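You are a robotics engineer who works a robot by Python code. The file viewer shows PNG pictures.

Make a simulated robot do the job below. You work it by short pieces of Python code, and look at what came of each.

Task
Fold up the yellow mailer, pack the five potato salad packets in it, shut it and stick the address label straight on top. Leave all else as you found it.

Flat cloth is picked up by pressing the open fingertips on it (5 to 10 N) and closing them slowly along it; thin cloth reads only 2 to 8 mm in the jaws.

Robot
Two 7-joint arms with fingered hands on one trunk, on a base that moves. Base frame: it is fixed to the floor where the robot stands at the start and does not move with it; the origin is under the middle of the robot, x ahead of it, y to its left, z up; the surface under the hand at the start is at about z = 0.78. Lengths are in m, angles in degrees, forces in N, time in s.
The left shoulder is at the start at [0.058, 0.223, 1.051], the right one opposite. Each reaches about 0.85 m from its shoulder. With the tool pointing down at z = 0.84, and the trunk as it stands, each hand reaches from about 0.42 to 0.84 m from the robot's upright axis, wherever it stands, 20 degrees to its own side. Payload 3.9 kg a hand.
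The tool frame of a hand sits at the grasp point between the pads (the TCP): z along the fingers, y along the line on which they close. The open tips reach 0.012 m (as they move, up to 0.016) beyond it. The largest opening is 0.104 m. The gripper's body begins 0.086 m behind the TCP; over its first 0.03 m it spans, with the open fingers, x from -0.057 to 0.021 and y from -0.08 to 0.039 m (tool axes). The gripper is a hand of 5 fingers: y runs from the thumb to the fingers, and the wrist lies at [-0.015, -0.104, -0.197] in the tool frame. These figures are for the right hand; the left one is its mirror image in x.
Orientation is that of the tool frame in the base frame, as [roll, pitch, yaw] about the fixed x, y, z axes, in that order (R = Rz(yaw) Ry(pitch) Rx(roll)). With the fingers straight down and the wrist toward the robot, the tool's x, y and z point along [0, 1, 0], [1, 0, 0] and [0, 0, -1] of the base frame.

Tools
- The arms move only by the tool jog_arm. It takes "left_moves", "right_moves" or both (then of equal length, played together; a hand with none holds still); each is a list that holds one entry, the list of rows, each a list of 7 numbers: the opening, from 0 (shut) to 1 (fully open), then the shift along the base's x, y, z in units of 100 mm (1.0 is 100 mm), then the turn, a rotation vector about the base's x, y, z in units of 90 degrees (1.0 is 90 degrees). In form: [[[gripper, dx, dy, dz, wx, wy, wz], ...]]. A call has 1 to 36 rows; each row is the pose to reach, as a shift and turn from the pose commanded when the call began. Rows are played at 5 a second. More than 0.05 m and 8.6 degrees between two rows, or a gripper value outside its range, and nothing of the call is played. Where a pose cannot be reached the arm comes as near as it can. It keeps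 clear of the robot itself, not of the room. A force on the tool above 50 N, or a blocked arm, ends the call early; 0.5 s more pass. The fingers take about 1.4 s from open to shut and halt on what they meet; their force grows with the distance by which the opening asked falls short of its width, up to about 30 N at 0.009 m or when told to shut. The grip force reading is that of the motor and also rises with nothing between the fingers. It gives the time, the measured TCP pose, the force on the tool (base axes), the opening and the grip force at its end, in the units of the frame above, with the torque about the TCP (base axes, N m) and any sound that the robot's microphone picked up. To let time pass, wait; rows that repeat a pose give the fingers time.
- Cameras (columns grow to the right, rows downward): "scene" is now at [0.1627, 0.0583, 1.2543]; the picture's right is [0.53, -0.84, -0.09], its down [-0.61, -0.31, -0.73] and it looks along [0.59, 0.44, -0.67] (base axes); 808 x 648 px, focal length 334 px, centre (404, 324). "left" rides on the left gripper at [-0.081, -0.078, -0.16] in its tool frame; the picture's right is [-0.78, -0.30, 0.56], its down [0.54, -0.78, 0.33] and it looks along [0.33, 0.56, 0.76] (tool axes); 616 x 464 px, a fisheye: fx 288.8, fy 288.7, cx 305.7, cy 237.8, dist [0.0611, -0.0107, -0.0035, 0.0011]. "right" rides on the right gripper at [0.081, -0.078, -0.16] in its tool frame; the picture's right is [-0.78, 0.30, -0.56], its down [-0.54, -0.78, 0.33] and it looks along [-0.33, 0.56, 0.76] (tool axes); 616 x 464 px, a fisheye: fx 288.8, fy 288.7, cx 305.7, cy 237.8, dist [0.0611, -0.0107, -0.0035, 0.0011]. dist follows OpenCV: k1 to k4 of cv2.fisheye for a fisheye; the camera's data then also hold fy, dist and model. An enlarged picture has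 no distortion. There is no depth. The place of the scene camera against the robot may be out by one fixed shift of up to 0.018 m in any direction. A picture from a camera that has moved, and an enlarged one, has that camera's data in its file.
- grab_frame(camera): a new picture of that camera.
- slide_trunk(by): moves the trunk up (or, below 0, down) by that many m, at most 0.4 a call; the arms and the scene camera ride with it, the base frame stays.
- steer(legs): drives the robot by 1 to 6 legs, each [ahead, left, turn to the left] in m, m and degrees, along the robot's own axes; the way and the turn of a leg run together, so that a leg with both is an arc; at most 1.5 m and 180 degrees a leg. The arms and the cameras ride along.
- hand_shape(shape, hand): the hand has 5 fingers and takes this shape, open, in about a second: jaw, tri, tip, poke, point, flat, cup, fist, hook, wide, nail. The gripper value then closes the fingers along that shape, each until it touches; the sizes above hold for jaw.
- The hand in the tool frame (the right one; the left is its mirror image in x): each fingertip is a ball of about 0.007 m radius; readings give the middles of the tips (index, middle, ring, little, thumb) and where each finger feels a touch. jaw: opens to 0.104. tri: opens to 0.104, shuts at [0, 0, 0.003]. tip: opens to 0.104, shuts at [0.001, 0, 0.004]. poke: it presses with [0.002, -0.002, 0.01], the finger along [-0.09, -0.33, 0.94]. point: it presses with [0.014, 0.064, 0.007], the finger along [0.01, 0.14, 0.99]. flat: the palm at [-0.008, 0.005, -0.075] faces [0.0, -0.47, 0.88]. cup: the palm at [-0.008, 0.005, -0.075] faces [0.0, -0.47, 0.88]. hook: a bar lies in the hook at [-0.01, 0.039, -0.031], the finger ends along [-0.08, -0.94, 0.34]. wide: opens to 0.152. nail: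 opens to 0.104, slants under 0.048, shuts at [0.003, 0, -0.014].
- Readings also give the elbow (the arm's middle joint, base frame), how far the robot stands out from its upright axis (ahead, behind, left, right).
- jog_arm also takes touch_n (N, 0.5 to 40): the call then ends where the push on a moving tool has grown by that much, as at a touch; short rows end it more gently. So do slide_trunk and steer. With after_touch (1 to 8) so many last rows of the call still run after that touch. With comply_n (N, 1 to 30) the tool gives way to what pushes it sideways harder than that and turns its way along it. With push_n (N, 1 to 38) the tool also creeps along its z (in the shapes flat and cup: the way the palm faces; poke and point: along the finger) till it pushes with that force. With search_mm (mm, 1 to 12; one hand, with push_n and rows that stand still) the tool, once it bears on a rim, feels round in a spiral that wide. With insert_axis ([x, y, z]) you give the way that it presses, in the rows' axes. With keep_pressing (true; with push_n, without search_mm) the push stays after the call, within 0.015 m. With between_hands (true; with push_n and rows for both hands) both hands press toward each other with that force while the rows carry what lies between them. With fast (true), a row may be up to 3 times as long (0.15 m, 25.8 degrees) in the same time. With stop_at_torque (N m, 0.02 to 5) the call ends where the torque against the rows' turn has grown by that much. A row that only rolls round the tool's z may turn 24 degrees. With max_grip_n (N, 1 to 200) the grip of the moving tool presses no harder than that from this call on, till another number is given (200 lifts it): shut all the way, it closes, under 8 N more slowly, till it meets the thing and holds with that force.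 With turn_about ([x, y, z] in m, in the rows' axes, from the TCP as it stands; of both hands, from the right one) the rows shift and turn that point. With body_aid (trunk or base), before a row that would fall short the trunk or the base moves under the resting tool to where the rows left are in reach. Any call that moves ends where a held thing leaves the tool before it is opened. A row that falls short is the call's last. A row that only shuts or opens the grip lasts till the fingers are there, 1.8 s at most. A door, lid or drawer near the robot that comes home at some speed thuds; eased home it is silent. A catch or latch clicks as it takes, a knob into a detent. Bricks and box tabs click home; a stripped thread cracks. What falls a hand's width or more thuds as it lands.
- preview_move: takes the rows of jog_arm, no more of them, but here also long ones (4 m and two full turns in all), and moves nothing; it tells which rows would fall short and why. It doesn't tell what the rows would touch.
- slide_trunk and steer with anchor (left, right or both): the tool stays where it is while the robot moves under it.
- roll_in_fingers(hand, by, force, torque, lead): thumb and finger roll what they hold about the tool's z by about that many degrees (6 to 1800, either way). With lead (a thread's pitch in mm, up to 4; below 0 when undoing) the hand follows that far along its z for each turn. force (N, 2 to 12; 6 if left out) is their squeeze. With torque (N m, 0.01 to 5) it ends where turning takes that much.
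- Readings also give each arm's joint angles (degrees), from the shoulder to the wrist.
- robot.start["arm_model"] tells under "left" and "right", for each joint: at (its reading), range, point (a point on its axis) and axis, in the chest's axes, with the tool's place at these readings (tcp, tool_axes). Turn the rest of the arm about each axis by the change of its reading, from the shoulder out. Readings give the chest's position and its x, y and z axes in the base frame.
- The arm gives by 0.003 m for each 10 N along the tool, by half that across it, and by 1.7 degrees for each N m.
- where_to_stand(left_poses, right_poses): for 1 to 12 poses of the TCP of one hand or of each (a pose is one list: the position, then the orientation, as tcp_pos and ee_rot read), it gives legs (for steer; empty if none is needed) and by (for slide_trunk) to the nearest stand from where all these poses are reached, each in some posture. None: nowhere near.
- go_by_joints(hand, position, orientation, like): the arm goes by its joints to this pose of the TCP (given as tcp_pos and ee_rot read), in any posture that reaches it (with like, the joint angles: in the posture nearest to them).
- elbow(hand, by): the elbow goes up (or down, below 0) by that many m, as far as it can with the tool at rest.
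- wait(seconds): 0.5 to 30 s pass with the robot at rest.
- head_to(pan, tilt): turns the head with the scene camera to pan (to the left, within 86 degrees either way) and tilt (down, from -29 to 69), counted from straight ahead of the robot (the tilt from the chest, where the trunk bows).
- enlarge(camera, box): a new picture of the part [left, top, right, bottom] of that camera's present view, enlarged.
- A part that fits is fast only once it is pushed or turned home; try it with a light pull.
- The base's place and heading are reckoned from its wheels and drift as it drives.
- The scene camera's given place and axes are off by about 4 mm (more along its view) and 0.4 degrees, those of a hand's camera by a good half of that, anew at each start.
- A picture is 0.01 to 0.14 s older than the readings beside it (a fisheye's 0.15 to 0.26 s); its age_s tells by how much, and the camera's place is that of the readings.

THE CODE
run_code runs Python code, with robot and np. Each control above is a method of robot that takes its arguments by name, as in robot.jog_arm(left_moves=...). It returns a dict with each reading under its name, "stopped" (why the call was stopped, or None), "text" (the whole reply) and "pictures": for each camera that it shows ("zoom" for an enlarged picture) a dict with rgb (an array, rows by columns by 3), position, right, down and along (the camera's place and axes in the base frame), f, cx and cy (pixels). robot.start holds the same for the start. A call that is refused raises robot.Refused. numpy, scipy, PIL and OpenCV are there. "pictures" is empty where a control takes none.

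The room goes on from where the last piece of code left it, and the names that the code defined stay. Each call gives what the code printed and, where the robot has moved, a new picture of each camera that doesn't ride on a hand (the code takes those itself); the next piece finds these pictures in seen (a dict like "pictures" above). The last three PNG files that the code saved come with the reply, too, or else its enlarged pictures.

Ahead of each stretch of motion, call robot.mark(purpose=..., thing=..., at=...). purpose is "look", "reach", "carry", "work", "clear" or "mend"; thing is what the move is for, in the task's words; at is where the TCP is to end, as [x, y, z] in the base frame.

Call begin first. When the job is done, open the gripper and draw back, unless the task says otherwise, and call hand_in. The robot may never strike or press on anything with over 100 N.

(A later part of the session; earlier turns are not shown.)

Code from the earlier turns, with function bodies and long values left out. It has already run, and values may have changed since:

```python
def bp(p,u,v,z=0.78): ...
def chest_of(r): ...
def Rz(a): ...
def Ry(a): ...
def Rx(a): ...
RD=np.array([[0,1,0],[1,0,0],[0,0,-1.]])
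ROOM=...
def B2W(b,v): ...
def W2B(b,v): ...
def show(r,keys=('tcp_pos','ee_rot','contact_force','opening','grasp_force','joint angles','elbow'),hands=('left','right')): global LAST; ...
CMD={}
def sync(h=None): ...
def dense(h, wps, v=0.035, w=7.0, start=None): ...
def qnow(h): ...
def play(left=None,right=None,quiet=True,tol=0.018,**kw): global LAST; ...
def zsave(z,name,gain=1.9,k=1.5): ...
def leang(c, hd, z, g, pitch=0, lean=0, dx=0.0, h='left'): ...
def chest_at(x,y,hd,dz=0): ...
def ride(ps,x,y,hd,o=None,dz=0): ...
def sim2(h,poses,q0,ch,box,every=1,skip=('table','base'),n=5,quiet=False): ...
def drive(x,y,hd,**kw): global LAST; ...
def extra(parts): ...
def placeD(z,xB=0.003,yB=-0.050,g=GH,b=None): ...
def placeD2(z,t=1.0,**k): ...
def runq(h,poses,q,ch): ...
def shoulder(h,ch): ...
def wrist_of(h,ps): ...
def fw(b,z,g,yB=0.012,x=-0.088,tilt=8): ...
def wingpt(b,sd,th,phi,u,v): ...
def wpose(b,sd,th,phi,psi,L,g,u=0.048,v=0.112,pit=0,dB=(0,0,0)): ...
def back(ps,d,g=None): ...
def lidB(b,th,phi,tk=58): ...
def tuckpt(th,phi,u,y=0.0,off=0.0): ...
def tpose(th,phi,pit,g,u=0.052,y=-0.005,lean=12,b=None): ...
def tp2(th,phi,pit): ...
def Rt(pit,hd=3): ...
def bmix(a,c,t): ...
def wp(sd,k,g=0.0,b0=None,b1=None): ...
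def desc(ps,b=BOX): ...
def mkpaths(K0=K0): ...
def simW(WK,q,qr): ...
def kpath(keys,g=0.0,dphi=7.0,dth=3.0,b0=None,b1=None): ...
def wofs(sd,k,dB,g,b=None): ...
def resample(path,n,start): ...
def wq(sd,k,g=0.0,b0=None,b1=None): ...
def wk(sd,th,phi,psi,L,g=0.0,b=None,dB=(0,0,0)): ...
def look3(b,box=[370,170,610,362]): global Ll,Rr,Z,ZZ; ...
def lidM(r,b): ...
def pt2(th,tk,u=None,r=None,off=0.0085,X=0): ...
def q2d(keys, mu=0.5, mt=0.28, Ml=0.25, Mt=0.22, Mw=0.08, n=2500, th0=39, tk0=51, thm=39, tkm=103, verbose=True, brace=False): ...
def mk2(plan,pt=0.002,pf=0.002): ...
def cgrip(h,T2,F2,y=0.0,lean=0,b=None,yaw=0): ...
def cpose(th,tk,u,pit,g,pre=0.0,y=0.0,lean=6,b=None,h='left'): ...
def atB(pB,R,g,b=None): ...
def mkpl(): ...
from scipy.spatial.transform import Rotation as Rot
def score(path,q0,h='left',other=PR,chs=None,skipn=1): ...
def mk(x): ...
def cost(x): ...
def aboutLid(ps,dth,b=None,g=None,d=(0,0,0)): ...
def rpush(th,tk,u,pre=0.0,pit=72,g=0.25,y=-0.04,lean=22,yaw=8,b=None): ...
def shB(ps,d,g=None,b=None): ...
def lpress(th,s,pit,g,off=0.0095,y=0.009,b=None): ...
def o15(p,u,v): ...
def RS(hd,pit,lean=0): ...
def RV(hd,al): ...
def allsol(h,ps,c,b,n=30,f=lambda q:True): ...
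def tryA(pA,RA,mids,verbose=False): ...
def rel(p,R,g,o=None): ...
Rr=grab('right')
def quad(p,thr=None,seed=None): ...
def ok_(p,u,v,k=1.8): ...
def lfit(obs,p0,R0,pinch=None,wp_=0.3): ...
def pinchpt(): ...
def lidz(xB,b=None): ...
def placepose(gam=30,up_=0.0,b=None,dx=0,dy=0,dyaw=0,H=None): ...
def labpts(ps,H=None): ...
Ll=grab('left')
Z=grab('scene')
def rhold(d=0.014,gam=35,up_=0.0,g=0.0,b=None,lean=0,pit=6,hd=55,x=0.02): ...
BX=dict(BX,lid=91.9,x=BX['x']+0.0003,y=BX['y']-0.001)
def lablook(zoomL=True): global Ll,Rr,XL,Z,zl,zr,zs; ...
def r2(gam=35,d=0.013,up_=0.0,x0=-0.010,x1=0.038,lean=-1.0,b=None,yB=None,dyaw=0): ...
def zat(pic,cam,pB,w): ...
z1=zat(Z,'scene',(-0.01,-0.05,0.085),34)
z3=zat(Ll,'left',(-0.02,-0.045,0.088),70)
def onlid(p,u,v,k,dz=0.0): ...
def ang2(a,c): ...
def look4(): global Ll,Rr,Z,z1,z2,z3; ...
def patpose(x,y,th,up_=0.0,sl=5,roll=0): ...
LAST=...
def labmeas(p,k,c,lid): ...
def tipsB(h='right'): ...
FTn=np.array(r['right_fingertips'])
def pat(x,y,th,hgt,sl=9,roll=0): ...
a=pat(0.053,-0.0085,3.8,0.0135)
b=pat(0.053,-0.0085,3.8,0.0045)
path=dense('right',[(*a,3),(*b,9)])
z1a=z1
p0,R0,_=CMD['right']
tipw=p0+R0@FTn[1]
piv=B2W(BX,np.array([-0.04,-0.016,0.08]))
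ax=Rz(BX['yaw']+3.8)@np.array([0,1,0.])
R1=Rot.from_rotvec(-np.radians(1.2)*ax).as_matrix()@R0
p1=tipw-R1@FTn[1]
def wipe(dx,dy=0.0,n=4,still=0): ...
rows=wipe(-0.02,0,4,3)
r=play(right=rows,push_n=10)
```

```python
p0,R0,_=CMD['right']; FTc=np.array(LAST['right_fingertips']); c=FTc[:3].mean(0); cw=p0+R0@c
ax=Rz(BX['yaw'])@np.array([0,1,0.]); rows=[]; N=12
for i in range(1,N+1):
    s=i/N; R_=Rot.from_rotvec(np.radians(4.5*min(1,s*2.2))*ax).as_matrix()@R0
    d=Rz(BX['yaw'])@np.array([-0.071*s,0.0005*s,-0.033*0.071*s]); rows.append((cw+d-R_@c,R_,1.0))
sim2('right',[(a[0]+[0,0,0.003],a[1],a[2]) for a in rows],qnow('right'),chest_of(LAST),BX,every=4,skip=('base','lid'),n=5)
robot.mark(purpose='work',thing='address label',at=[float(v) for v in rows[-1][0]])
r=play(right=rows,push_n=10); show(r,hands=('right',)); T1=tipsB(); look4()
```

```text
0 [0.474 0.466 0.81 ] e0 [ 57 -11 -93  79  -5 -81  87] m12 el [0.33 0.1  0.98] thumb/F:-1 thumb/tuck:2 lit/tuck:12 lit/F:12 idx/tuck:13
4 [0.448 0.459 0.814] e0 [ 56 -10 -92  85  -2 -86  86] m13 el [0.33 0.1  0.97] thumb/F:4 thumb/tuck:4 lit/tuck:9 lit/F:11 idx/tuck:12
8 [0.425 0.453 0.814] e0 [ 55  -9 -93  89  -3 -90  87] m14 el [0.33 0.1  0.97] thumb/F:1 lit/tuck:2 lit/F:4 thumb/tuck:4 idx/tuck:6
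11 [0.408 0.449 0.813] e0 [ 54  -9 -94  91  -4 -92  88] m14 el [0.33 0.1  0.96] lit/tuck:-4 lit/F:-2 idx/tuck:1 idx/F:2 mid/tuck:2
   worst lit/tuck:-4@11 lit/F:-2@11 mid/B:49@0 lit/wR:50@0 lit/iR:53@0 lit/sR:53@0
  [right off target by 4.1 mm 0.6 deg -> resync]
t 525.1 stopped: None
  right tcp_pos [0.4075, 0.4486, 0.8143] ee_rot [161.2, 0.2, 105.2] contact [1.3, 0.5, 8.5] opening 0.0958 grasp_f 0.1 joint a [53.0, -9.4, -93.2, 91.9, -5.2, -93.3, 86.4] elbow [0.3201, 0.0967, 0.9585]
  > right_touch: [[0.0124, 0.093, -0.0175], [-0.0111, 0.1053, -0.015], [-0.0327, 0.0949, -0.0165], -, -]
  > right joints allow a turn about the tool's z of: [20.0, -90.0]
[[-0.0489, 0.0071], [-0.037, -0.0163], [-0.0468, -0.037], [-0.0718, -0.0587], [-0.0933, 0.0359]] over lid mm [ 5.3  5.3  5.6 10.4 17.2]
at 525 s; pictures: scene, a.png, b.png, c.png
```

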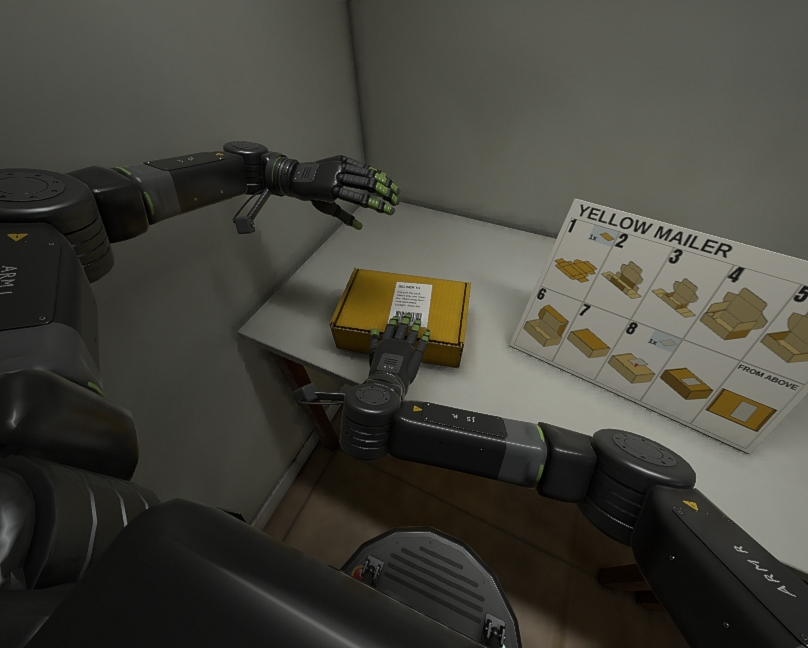

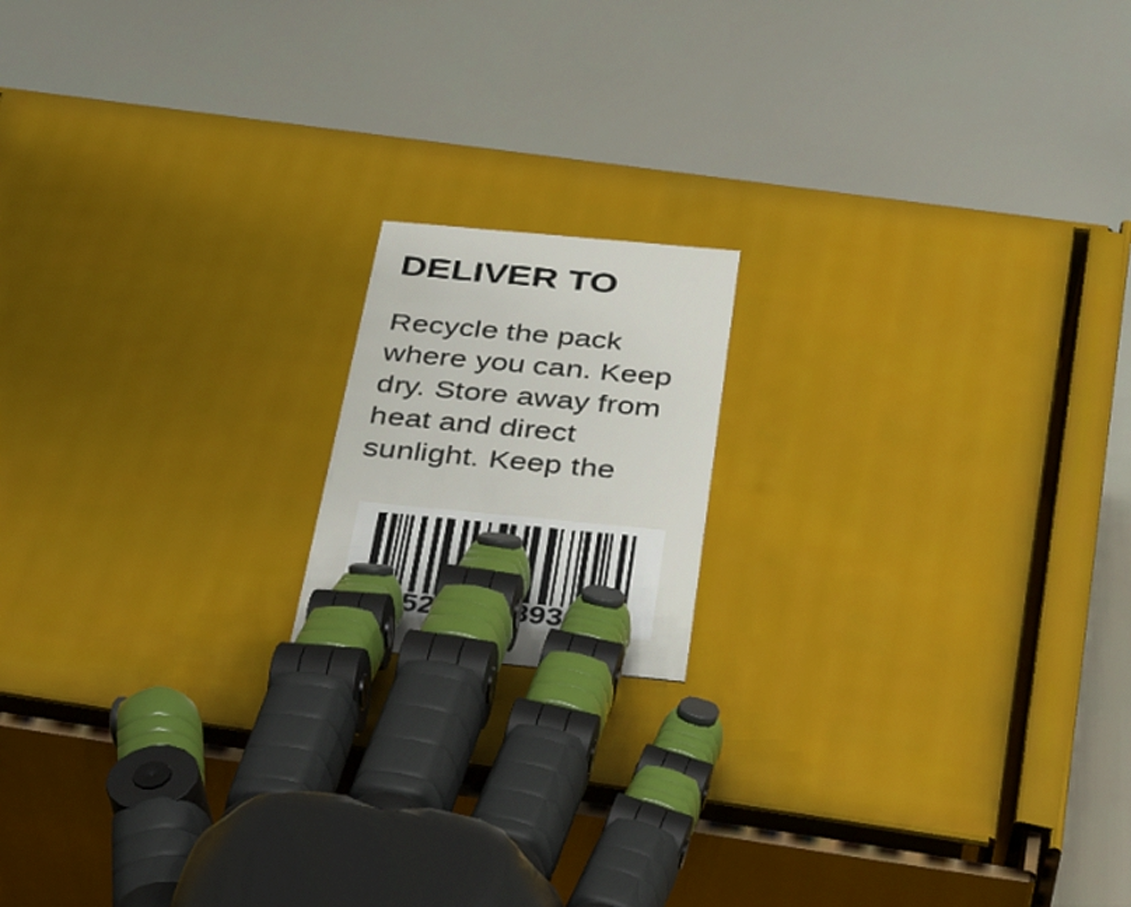

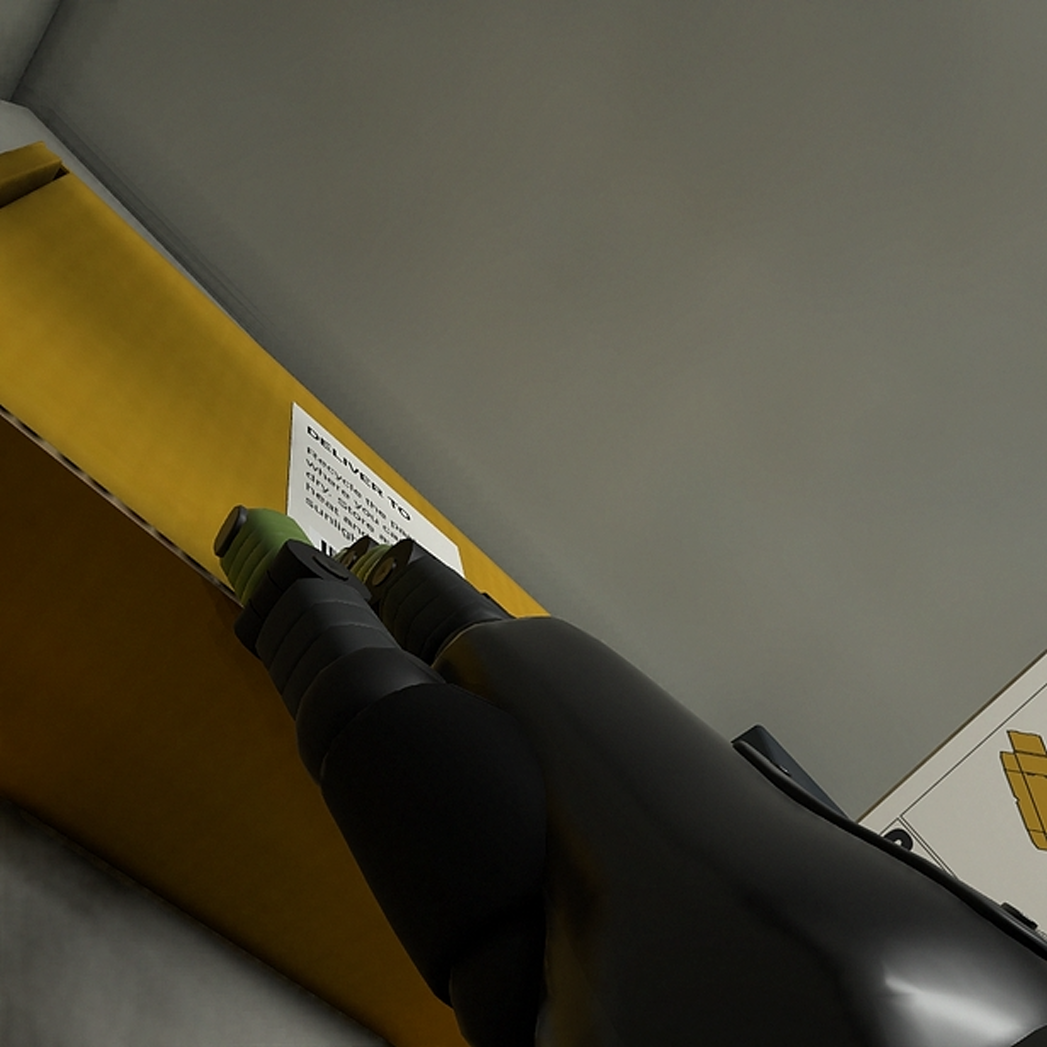

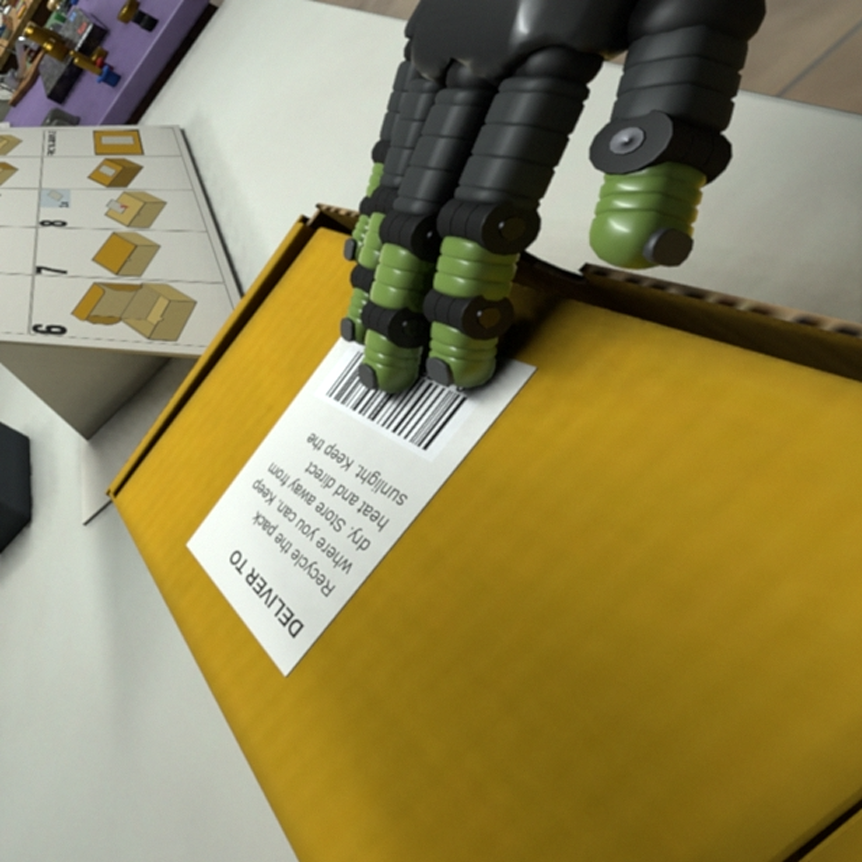

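```python
p0,R0,_=CMD['right']; FTc=np.array(LAST['right_fingertips']); c=FTc[:3].mean(0); cw=p0+R0@c
ax=Rz(BX['yaw'])@np.array([0,1,0.]); rows=[]
pts=[(-0.001,0.004),(0.002,0.008)]+[(0.002+0.092*i/12,0.008+0.005*i/12) for i in range(1,13)]
for i,(dx,dy) in enumerate(pts):
    R_=Rot.from_rotvec(np.radians(min(3,1.5*(i+1)))*ax).as_matrix()@R0
    rows.append((cw+Rz(BX['yaw'])@np.array([dx,dy,0.033*dx])-R_@c,R_,1.0))
sim2('right',rows,qnow('right'),chest_of(LAST),BX,every=4,skip=('base','lid'),n=5)
robot.mark(purpose='work',thing='address label',at=[float(v) for v in rows[-1][0]])
r=play(right=rows,push_n=14); show(r,hands=('right',)); T1=tipsB(); look4()
```

```text
0 [0.404 0.452 0.817] e0 [ 53 -10 -92  91  -3 -93  86] m13 el [0.32 0.1  0.96] lit/tuck:-2 lit/F:-1 idx/tuck:2 mid/tuck:3 idx/F:3
4 [0.427 0.463 0.82 ] e0 [ 55 -12 -90  86  -1 -90  83] m11 el [0.32 0.11 0.97] thumb/F:7 thumb/tuck:8 lit/tuck:8 lit/F:10 idx/tuck:12
8 [0.456 0.473 0.821] e0 [ 56 -13 -88  80   1 -85  82] m10 el [0.33 0.12 0.98] thumb/F:13 thumb/tuck:13 lit/tuck:20 lit/F:22 idx/tuck:22
12 [0.485 0.483 0.822] e0 [ 58 -15 -86  73   3 -80  80] m8 el [0.33 0.13 0.99] thumb/tuck:18 thumb/F:18 mid/B:28 lit/tuck:31 idx/tuck:34
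13 [0.492 0.485 0.822] e0 [ 59 -15 -86  71   3 -79  80] m8 el [0.33 0.13 0.99] thumb/tuck:20 mid/B:20 thumb/F:21 ring/B:30 idx/B:30
   worst lit/tuck:-2@0 lit/F:-1@0 mid/B:20@13 thumb/wL:54@13 lit/wR:55@0 thumb/iL:56@13
  [right off target by 11.8 mm 3.2 deg -> resync]
t 528.7 stopped: None
  right tcp_pos [0.4832, 0.4866, 0.8145] ee_rot [161.1, -0.1, 105.7] contact [-8.1, -2.2, 19.1] opening 0.0 grasp_f 0.1 joint a [56.0, -14.7, -87.1, 72.6, -2.5, -78.5, 81.6] elbow [0.3203, 0.1245, 0.975]
  > right_touch: [[0.0106, 0.0949, -0.0185], [-0.0103, 0.1045, -0.0158], [-0.0325, 0.0953, -0.0192], -, -]
  > right joints allow a turn about the tool's z of: [10.0, -120.0]
[[0.0361, 0.0228], [0.0454, 0.0015], [0.0364, -0.0214], [0.0116, -0.0418], [-0.0107, 0.0526]] over lid mm [ 4.1  3.8  3.6  7.7 14.9]
at 529 s; pictures: scene, a.png, b.png, c.png
```

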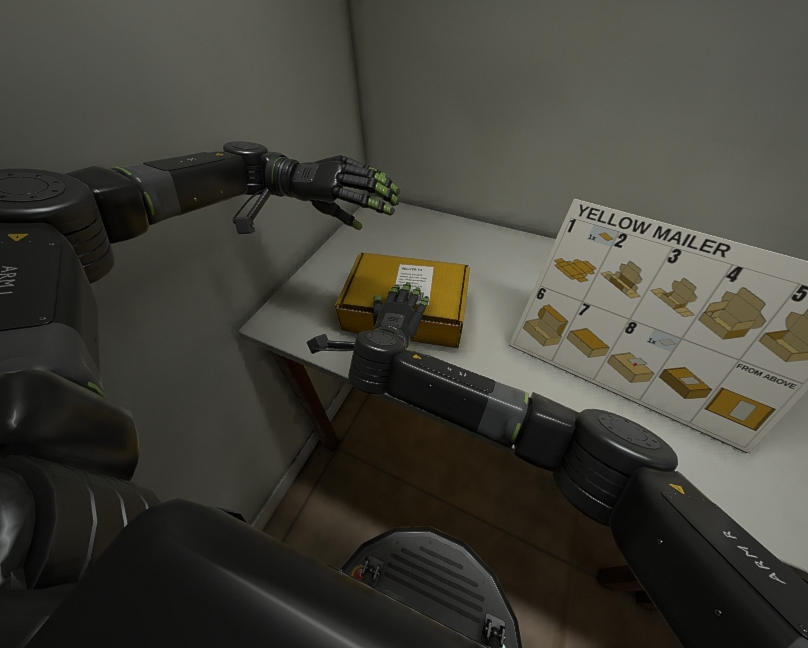

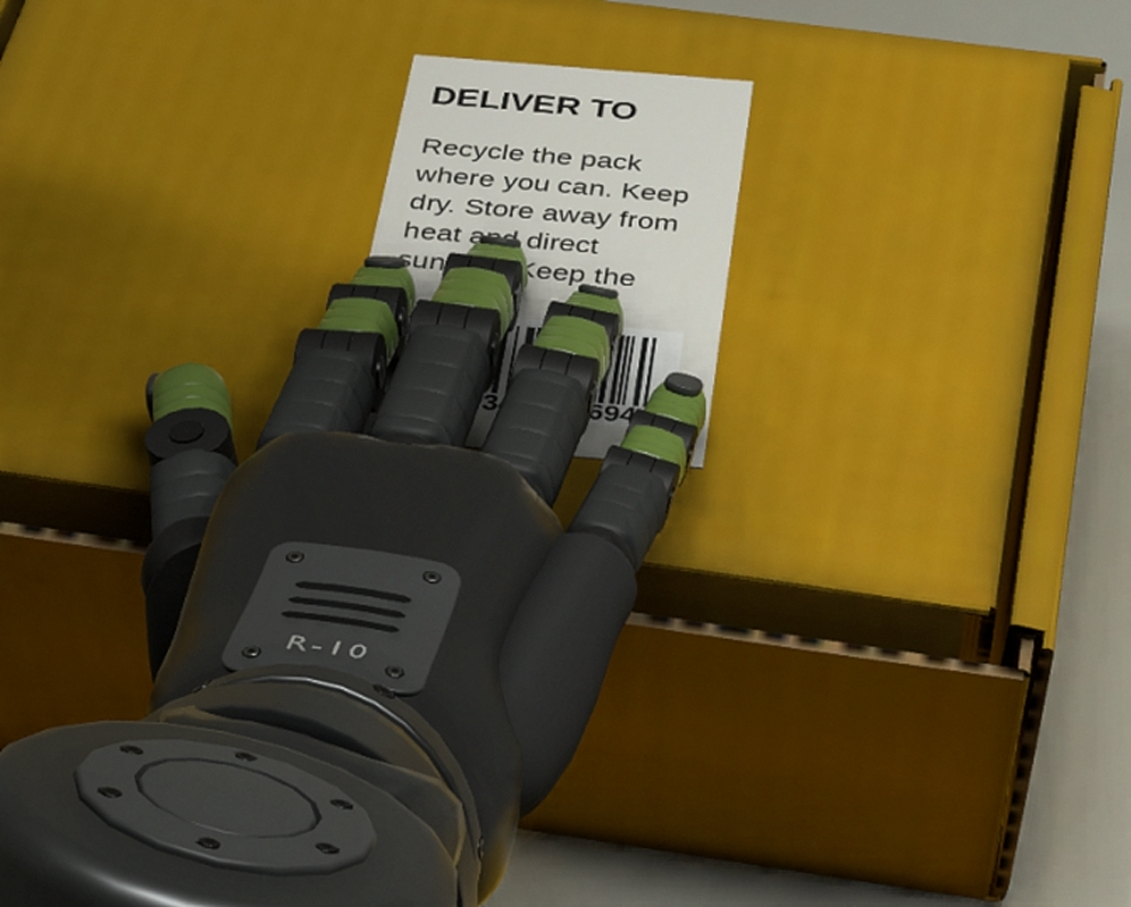

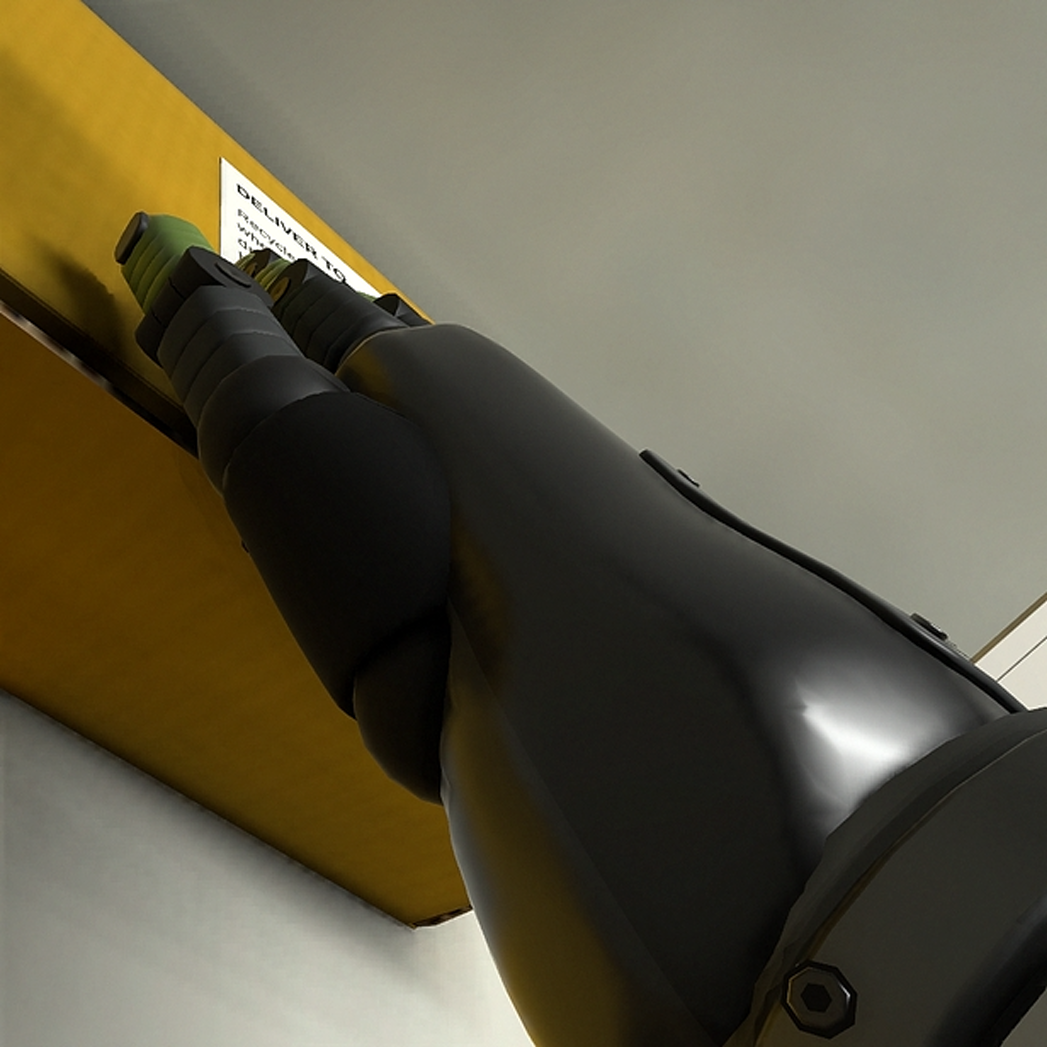

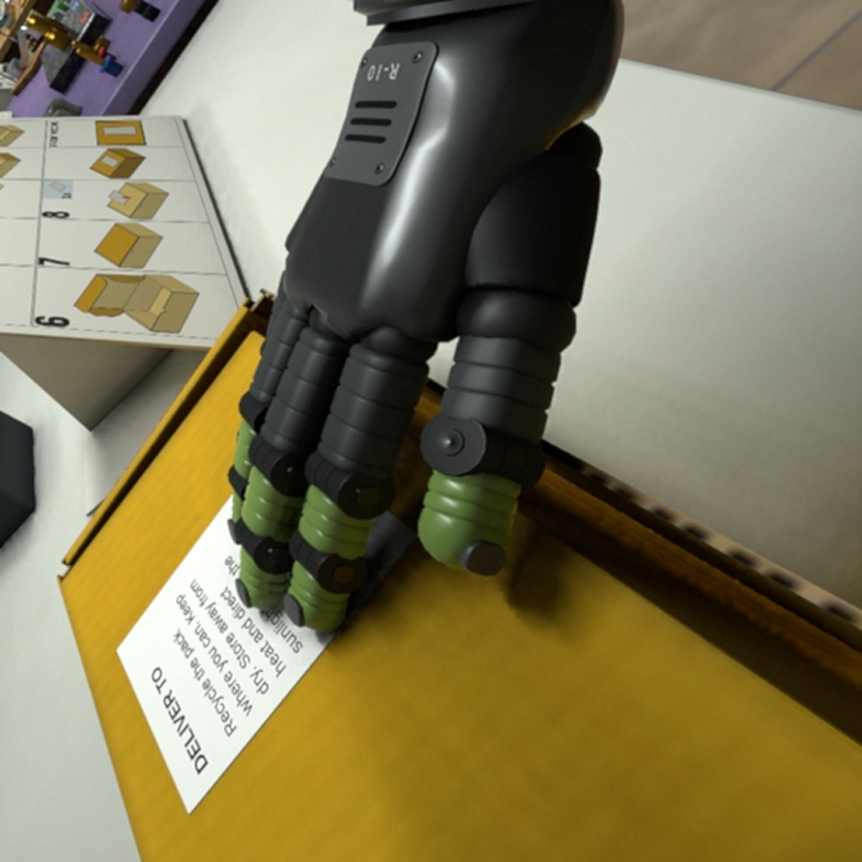

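```python
BX0=dict(BX)
def W(p,u,v,k,z): return bp(*ok_(p,u,v,k),z=z)
for n,uv,z in [('FL',(414,55),0.8655),('FR',(753,81),0.8655),('NR',(703,468),0.862),('lidNR',(989,611),0.860),('frontwall top R',(1024,675),0.861),('bottom NR',(990,898),0.781),('side far',(1122,83),0.866),('side near',(1055,632),0.866),('lid far R',(1069,57),0.8655)]:
    print(n,np.round(W2B(BX0,W(z1,*uv,1.4,z)),4))
print('before')
for n,uv,z in [('FL',(383,220),0.8655),('FR',(739,249),0.8655),('NR',(685,681),0.862),('lidNR',(989,843),0.860),('frontwall top R',(1031,875),0.861),('side near',(1060,828),0.866),('side far',(1130,222),0.866),('lid far R',(1073,226),0.8655)]:
    print(n,np.round(W2B(BX0,W(z1a,*uv,1.4,z)),4))
print(ROOM, BX)
zz=zat(Z,'scene',(0.045,0,0.06),80); zsave(zz,'a.png',1.5,1.4)
```

```text
FL [0.113  0.0317 0.0825]
FR [ 0.1178 -0.0441  0.0825]
NR [ 0.004 -0.051  0.079]
lidNR [-0.0213 -0.1112  0.077 ]
frontwall top R [-0.0369 -0.1194  0.078 ]
bottom NR [-0.0319 -0.1205 -0.002 ]
side far [ 0.131  -0.1241  0.083 ]
side near [-0.0294 -0.124   0.083 ]
lid far R [ 0.1383 -0.1119  0.0825]
before
FL [0.0569 0.0261 0.0825]
FR [ 0.0618 -0.0494  0.0825]
NR [-0.0523 -0.0565  0.079 ]
lidNR [-0.0779 -0.1168  0.077 ]
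frontwall top R [-0.0843 -0.125   0.078 ]
side near [-0.0766 -0.1289  0.083 ]
side far [ 0.0841 -0.1291  0.083 ]
lid far R [ 0.0813 -0.1175  0.0825]
{'card': [array([0.588 , 0.275 , 0.7862]), array([ 0.5588, -0.1323,  0.7862]), array([0.729, 0.264, 1.049])], 'wall': (0.815, 0.076), 'edge': (np.float64(0.3936841174066762), np.float64(-0.05796236520041845))} {'x': 0.5325, 'y': 0.488, 'yaw': 15.3, 'F': 85.0, 'z': 0.783, 'B': 89, 'lid': 91.9, 'wL': 90, 'sR': 90, 'iR': 90, 'FR': 90, 'BR': 90, 'oR': 90, 'FL': 90, 'BL': 90, 'oL': 90, 'sL': 90, 'iL': 90, 'tuck': 90, 'wR': 90}
at 531 s; pictures: a.png
```

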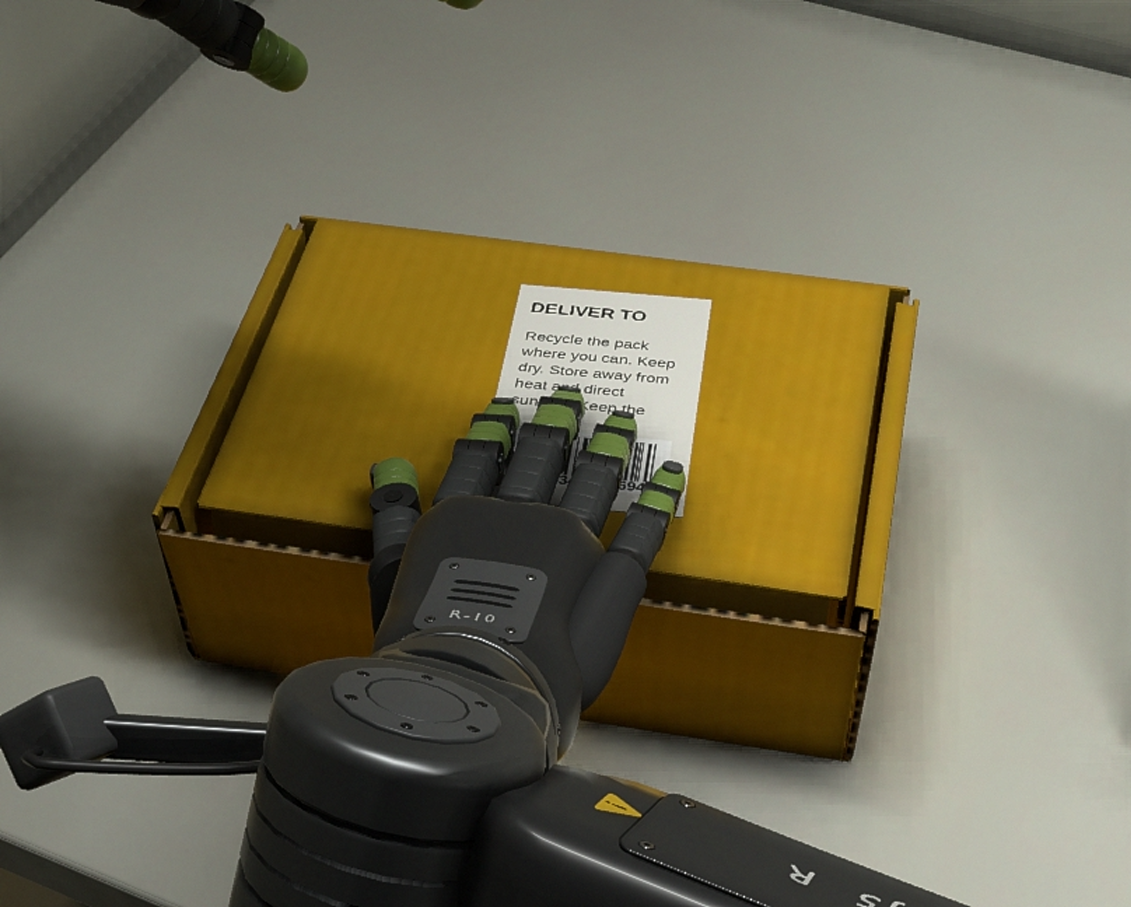

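```python
d=Rz(BX0['yaw'])@np.array([0.047,0.005,0]); BX['x']+=d[0]; BX['y']+=d[1]
sync('right'); rows=wipe(-0.032,0,7)
robot.mark(purpose='mend',thing='mailer lid',at=[float(v) for v in rows[-1][0]])
r=play(right=rows,push_n=17); show(r,hands=('right',)); T1=tipsB(); look4()
zz=zat(Z,'scene',(-0.005,0,0.06),80); zsave(zz,'a.png',1.5,1.4)
```

```text
[right off target by 8.1 mm 1.3 deg -> resync]
t 532.9 stopped: None
  right tcp_pos [0.4603, 0.4783, 0.8146] ee_rot [162.4, 0.2, 105.8] contact [5.9, 2.6, 17.0] opening 0.096 grasp_f 0.0 joint a [54.5, -13.2, -87.3, 78.8, -2.7, -83.4, 81.1] elbow [0.3227, 0.1185, 0.9685]
  > right_touch: [[0.0121, 0.0955, -0.0198], [-0.0117, 0.1064, -0.0163], [-0.0333, 0.0964, -0.0186], -, -]
  > right joints allow a turn about the tool's z of: [10.0, -130.0]
[[-0.0352, 0.0169], [-0.0225, -0.006], [-0.0334, -0.0271], [-0.0578, -0.0499], [-0.0806, 0.046]] over lid mm [ 6.3  4.3  5.8  9.7 16.3]
at 535 s; pictures: scene, b.png, c.png, a.png
```

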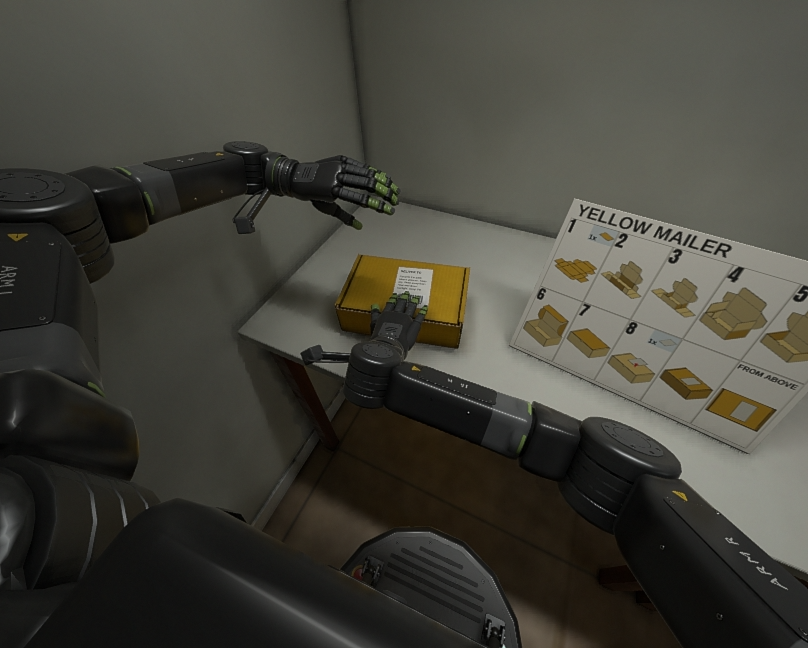

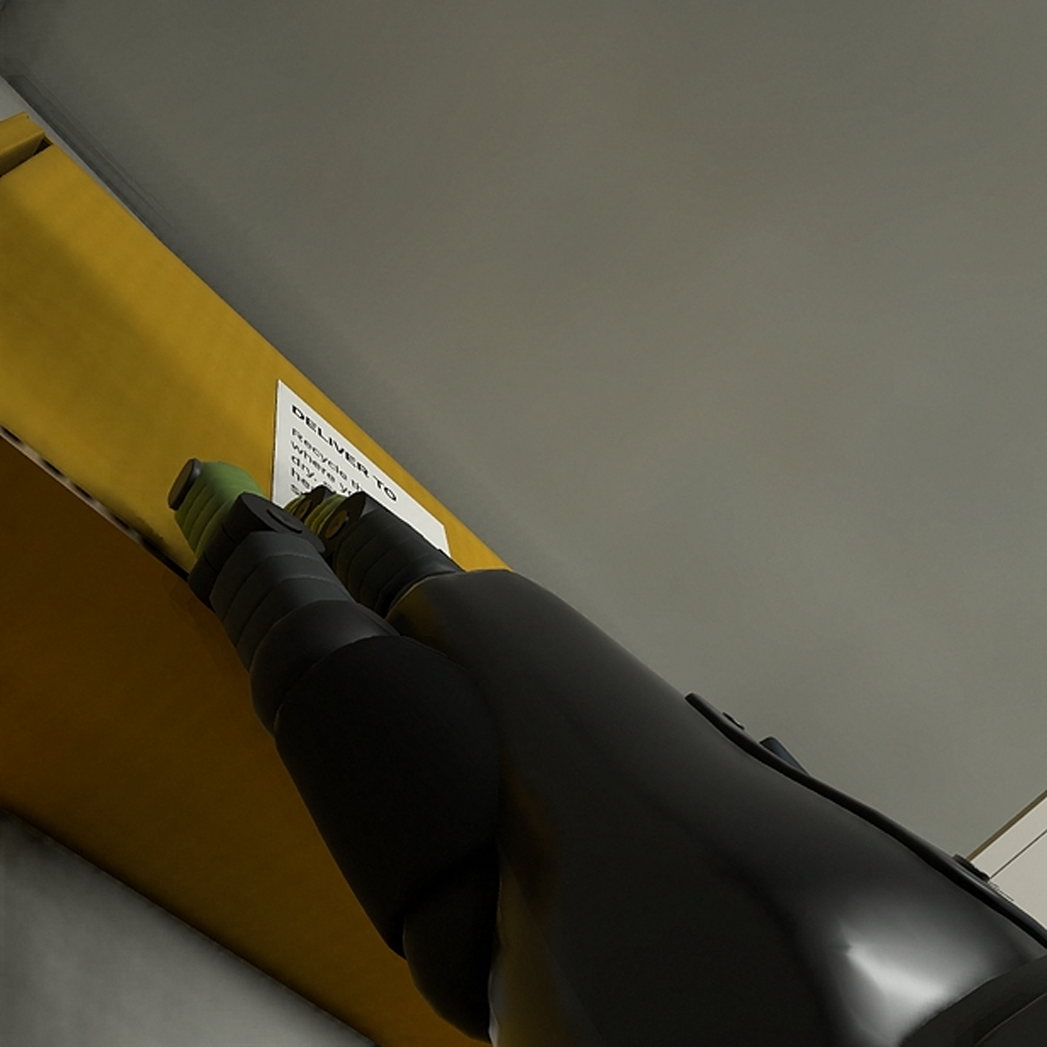

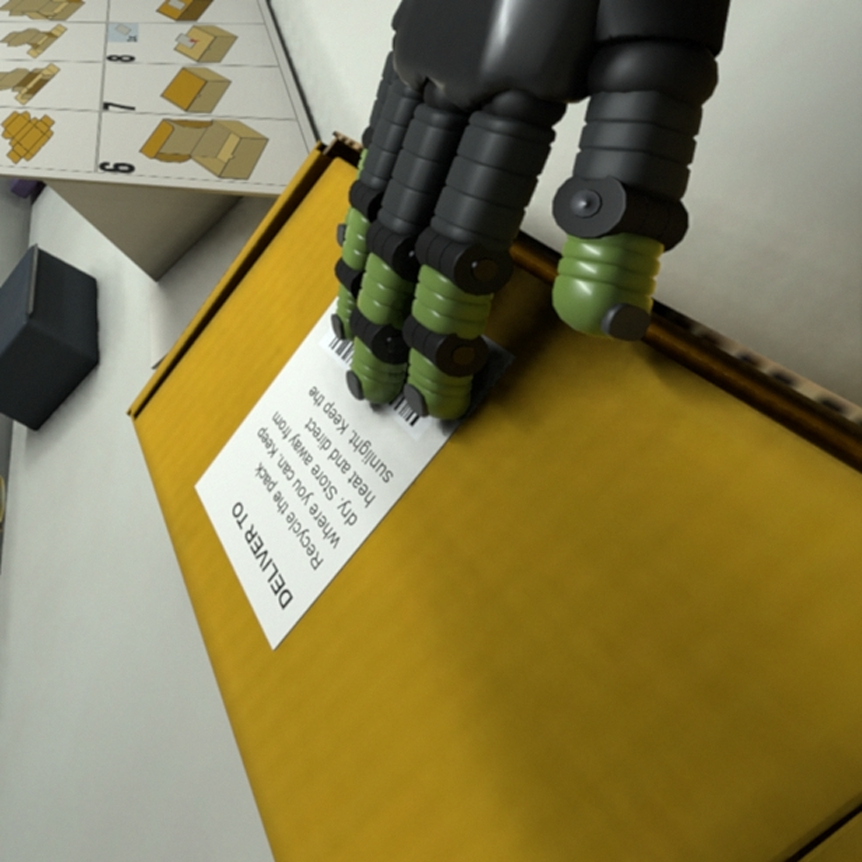

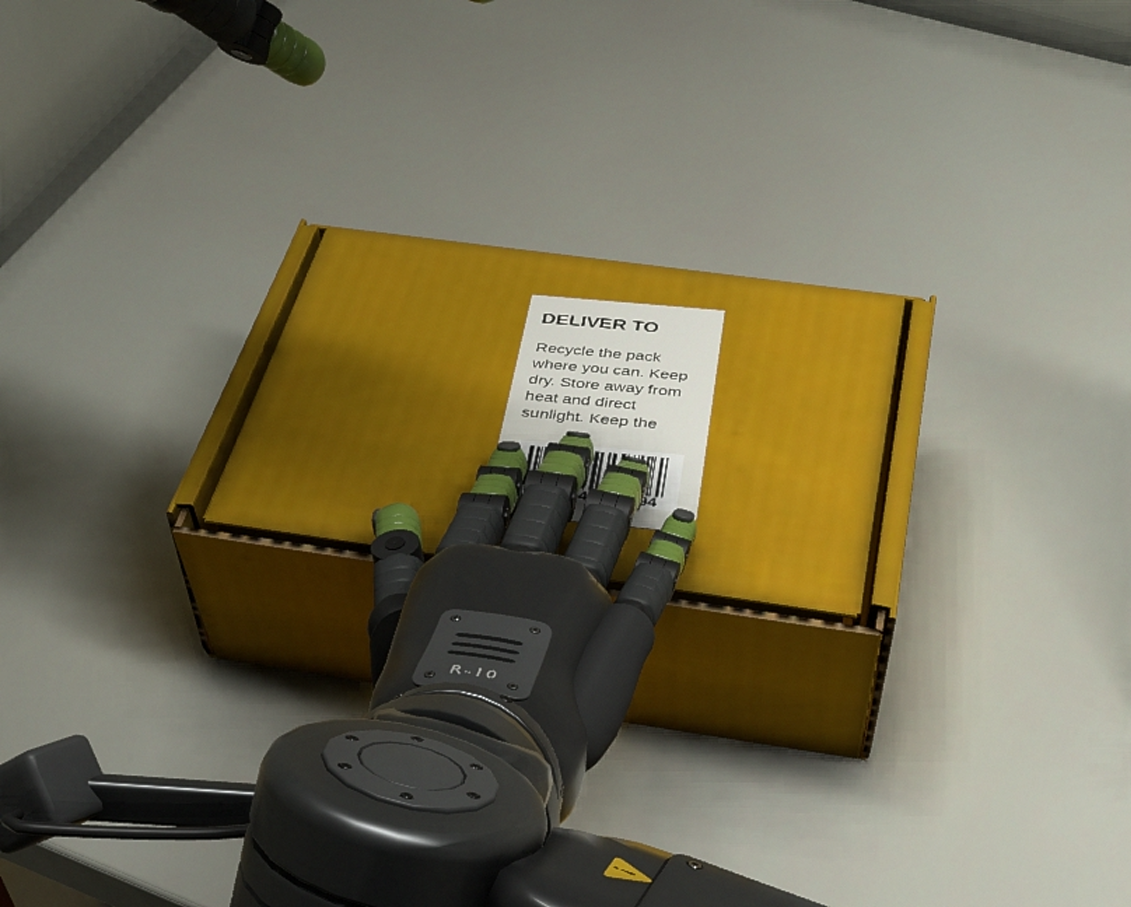

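```python
sync('right'); p0,R0,_=CMD['right']
Rend=Rz(18)@R0
path=dense('right',[(p0+[0.003,0.001,0.012],None,1.0,2),(p0+[-0.01,-0.005,0.04],None,1.0,1),(np.array([0.345,0.345,0.885]),Rend,1.0)],v=0.035)
sim2('right',path,qnow('right'),chest_of(LAST),BX,every=2,skip=('base',),n=4)
robot.mark(purpose='clear',thing='yellow mailer',at=[float(v) for v in path[-1][0]])
r=play(right=path); show(r); look4()
zz=zat(Z,'scene',(-0.005,0,0.06),80); zsave(zz,'a.png',1.5,1.4)
z2=zat(Rr,'right',(-0.03,0,0.06),150); zsave(z2,'b.png',1.6,1.6)
z3=zat(Ll,'left',(0,0,0.07),170); zsave(z3,'c.png',1.5,1.6)
```

```text
0 [0.462 0.479 0.821] e0 [ 55 -13 -87  79  -2 -83  81] m10 el [0.32 0.12 0.97] mid/lid:-4 idx/lid:-2 ring/lid:-0 lit/lid:1
2 [0.45  0.473 0.855] e0 [ 57 -13 -85  85   0 -89  79] m10 el [0.33 0.12 0.98] mid/lid:30 idx/lid:32 ring/lid:34 lit/lid:35
4 [0.408 0.422 0.867] e0 [ 56  -2 -87 105   1 -93  76] m21 el [0.34 0.06 0.97] mid/F:41 idx/F:44 mid/tuck:44 mid/lid:44
6 [0.366 0.371 0.879] e0 [ 56   7 -89 122   1 -95  74] m20 el [0.35 0.01 0.96] mid/F:74 ring/F:79 mid/tuck:84 mid/lid:84
7 [0.345 0.345 0.885] e0 [ 56  12 -90 130   2 -96  73] m14 el [ 0.35 -0.02  0.96] mid/F:98 ring/F:102 ring/FR:106 mid/tuck:109
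   worst mid/lid:-4@0 lit/tuck:7@0 thumb/F:8@0 thumb/wL:58@0 thumb/sL:59@0 thumb/iL:59@0
  [right is [ -3.  -0. -10.] mm off its aim]
t 537.4 stopped: None
  left tcp_pos [0.5536, 0.5562, 1.0334] ee_rot [134.4, -26.3, 8.8] contact [0.4, 0.3, 0.4] opening 0.0946 grasp_f 0.0 joint a [97.7, 56.8, -112.5, 60.4, 7.2, 80.3, 49.8] elbow [0.2144, 0.7233, 1.1696]
  right tcp_pos [0.3421, 0.3448, 0.8745] ee_rot [165.2, 0.0, 123.3] contact [0.7, 0.3, 0.1] opening 0.0 grasp_f 0.1 joint a [57.1, 11.0, -91.2, 129.0, 4.8, -96.0, 75.5] elbow [0.3522, -0.0173, 0.9699]
  > right joints allow a turn about the tool's z of: [30.0, -80.0]
at 542 s; pictures: scene, a.png, b.png, c.png
```

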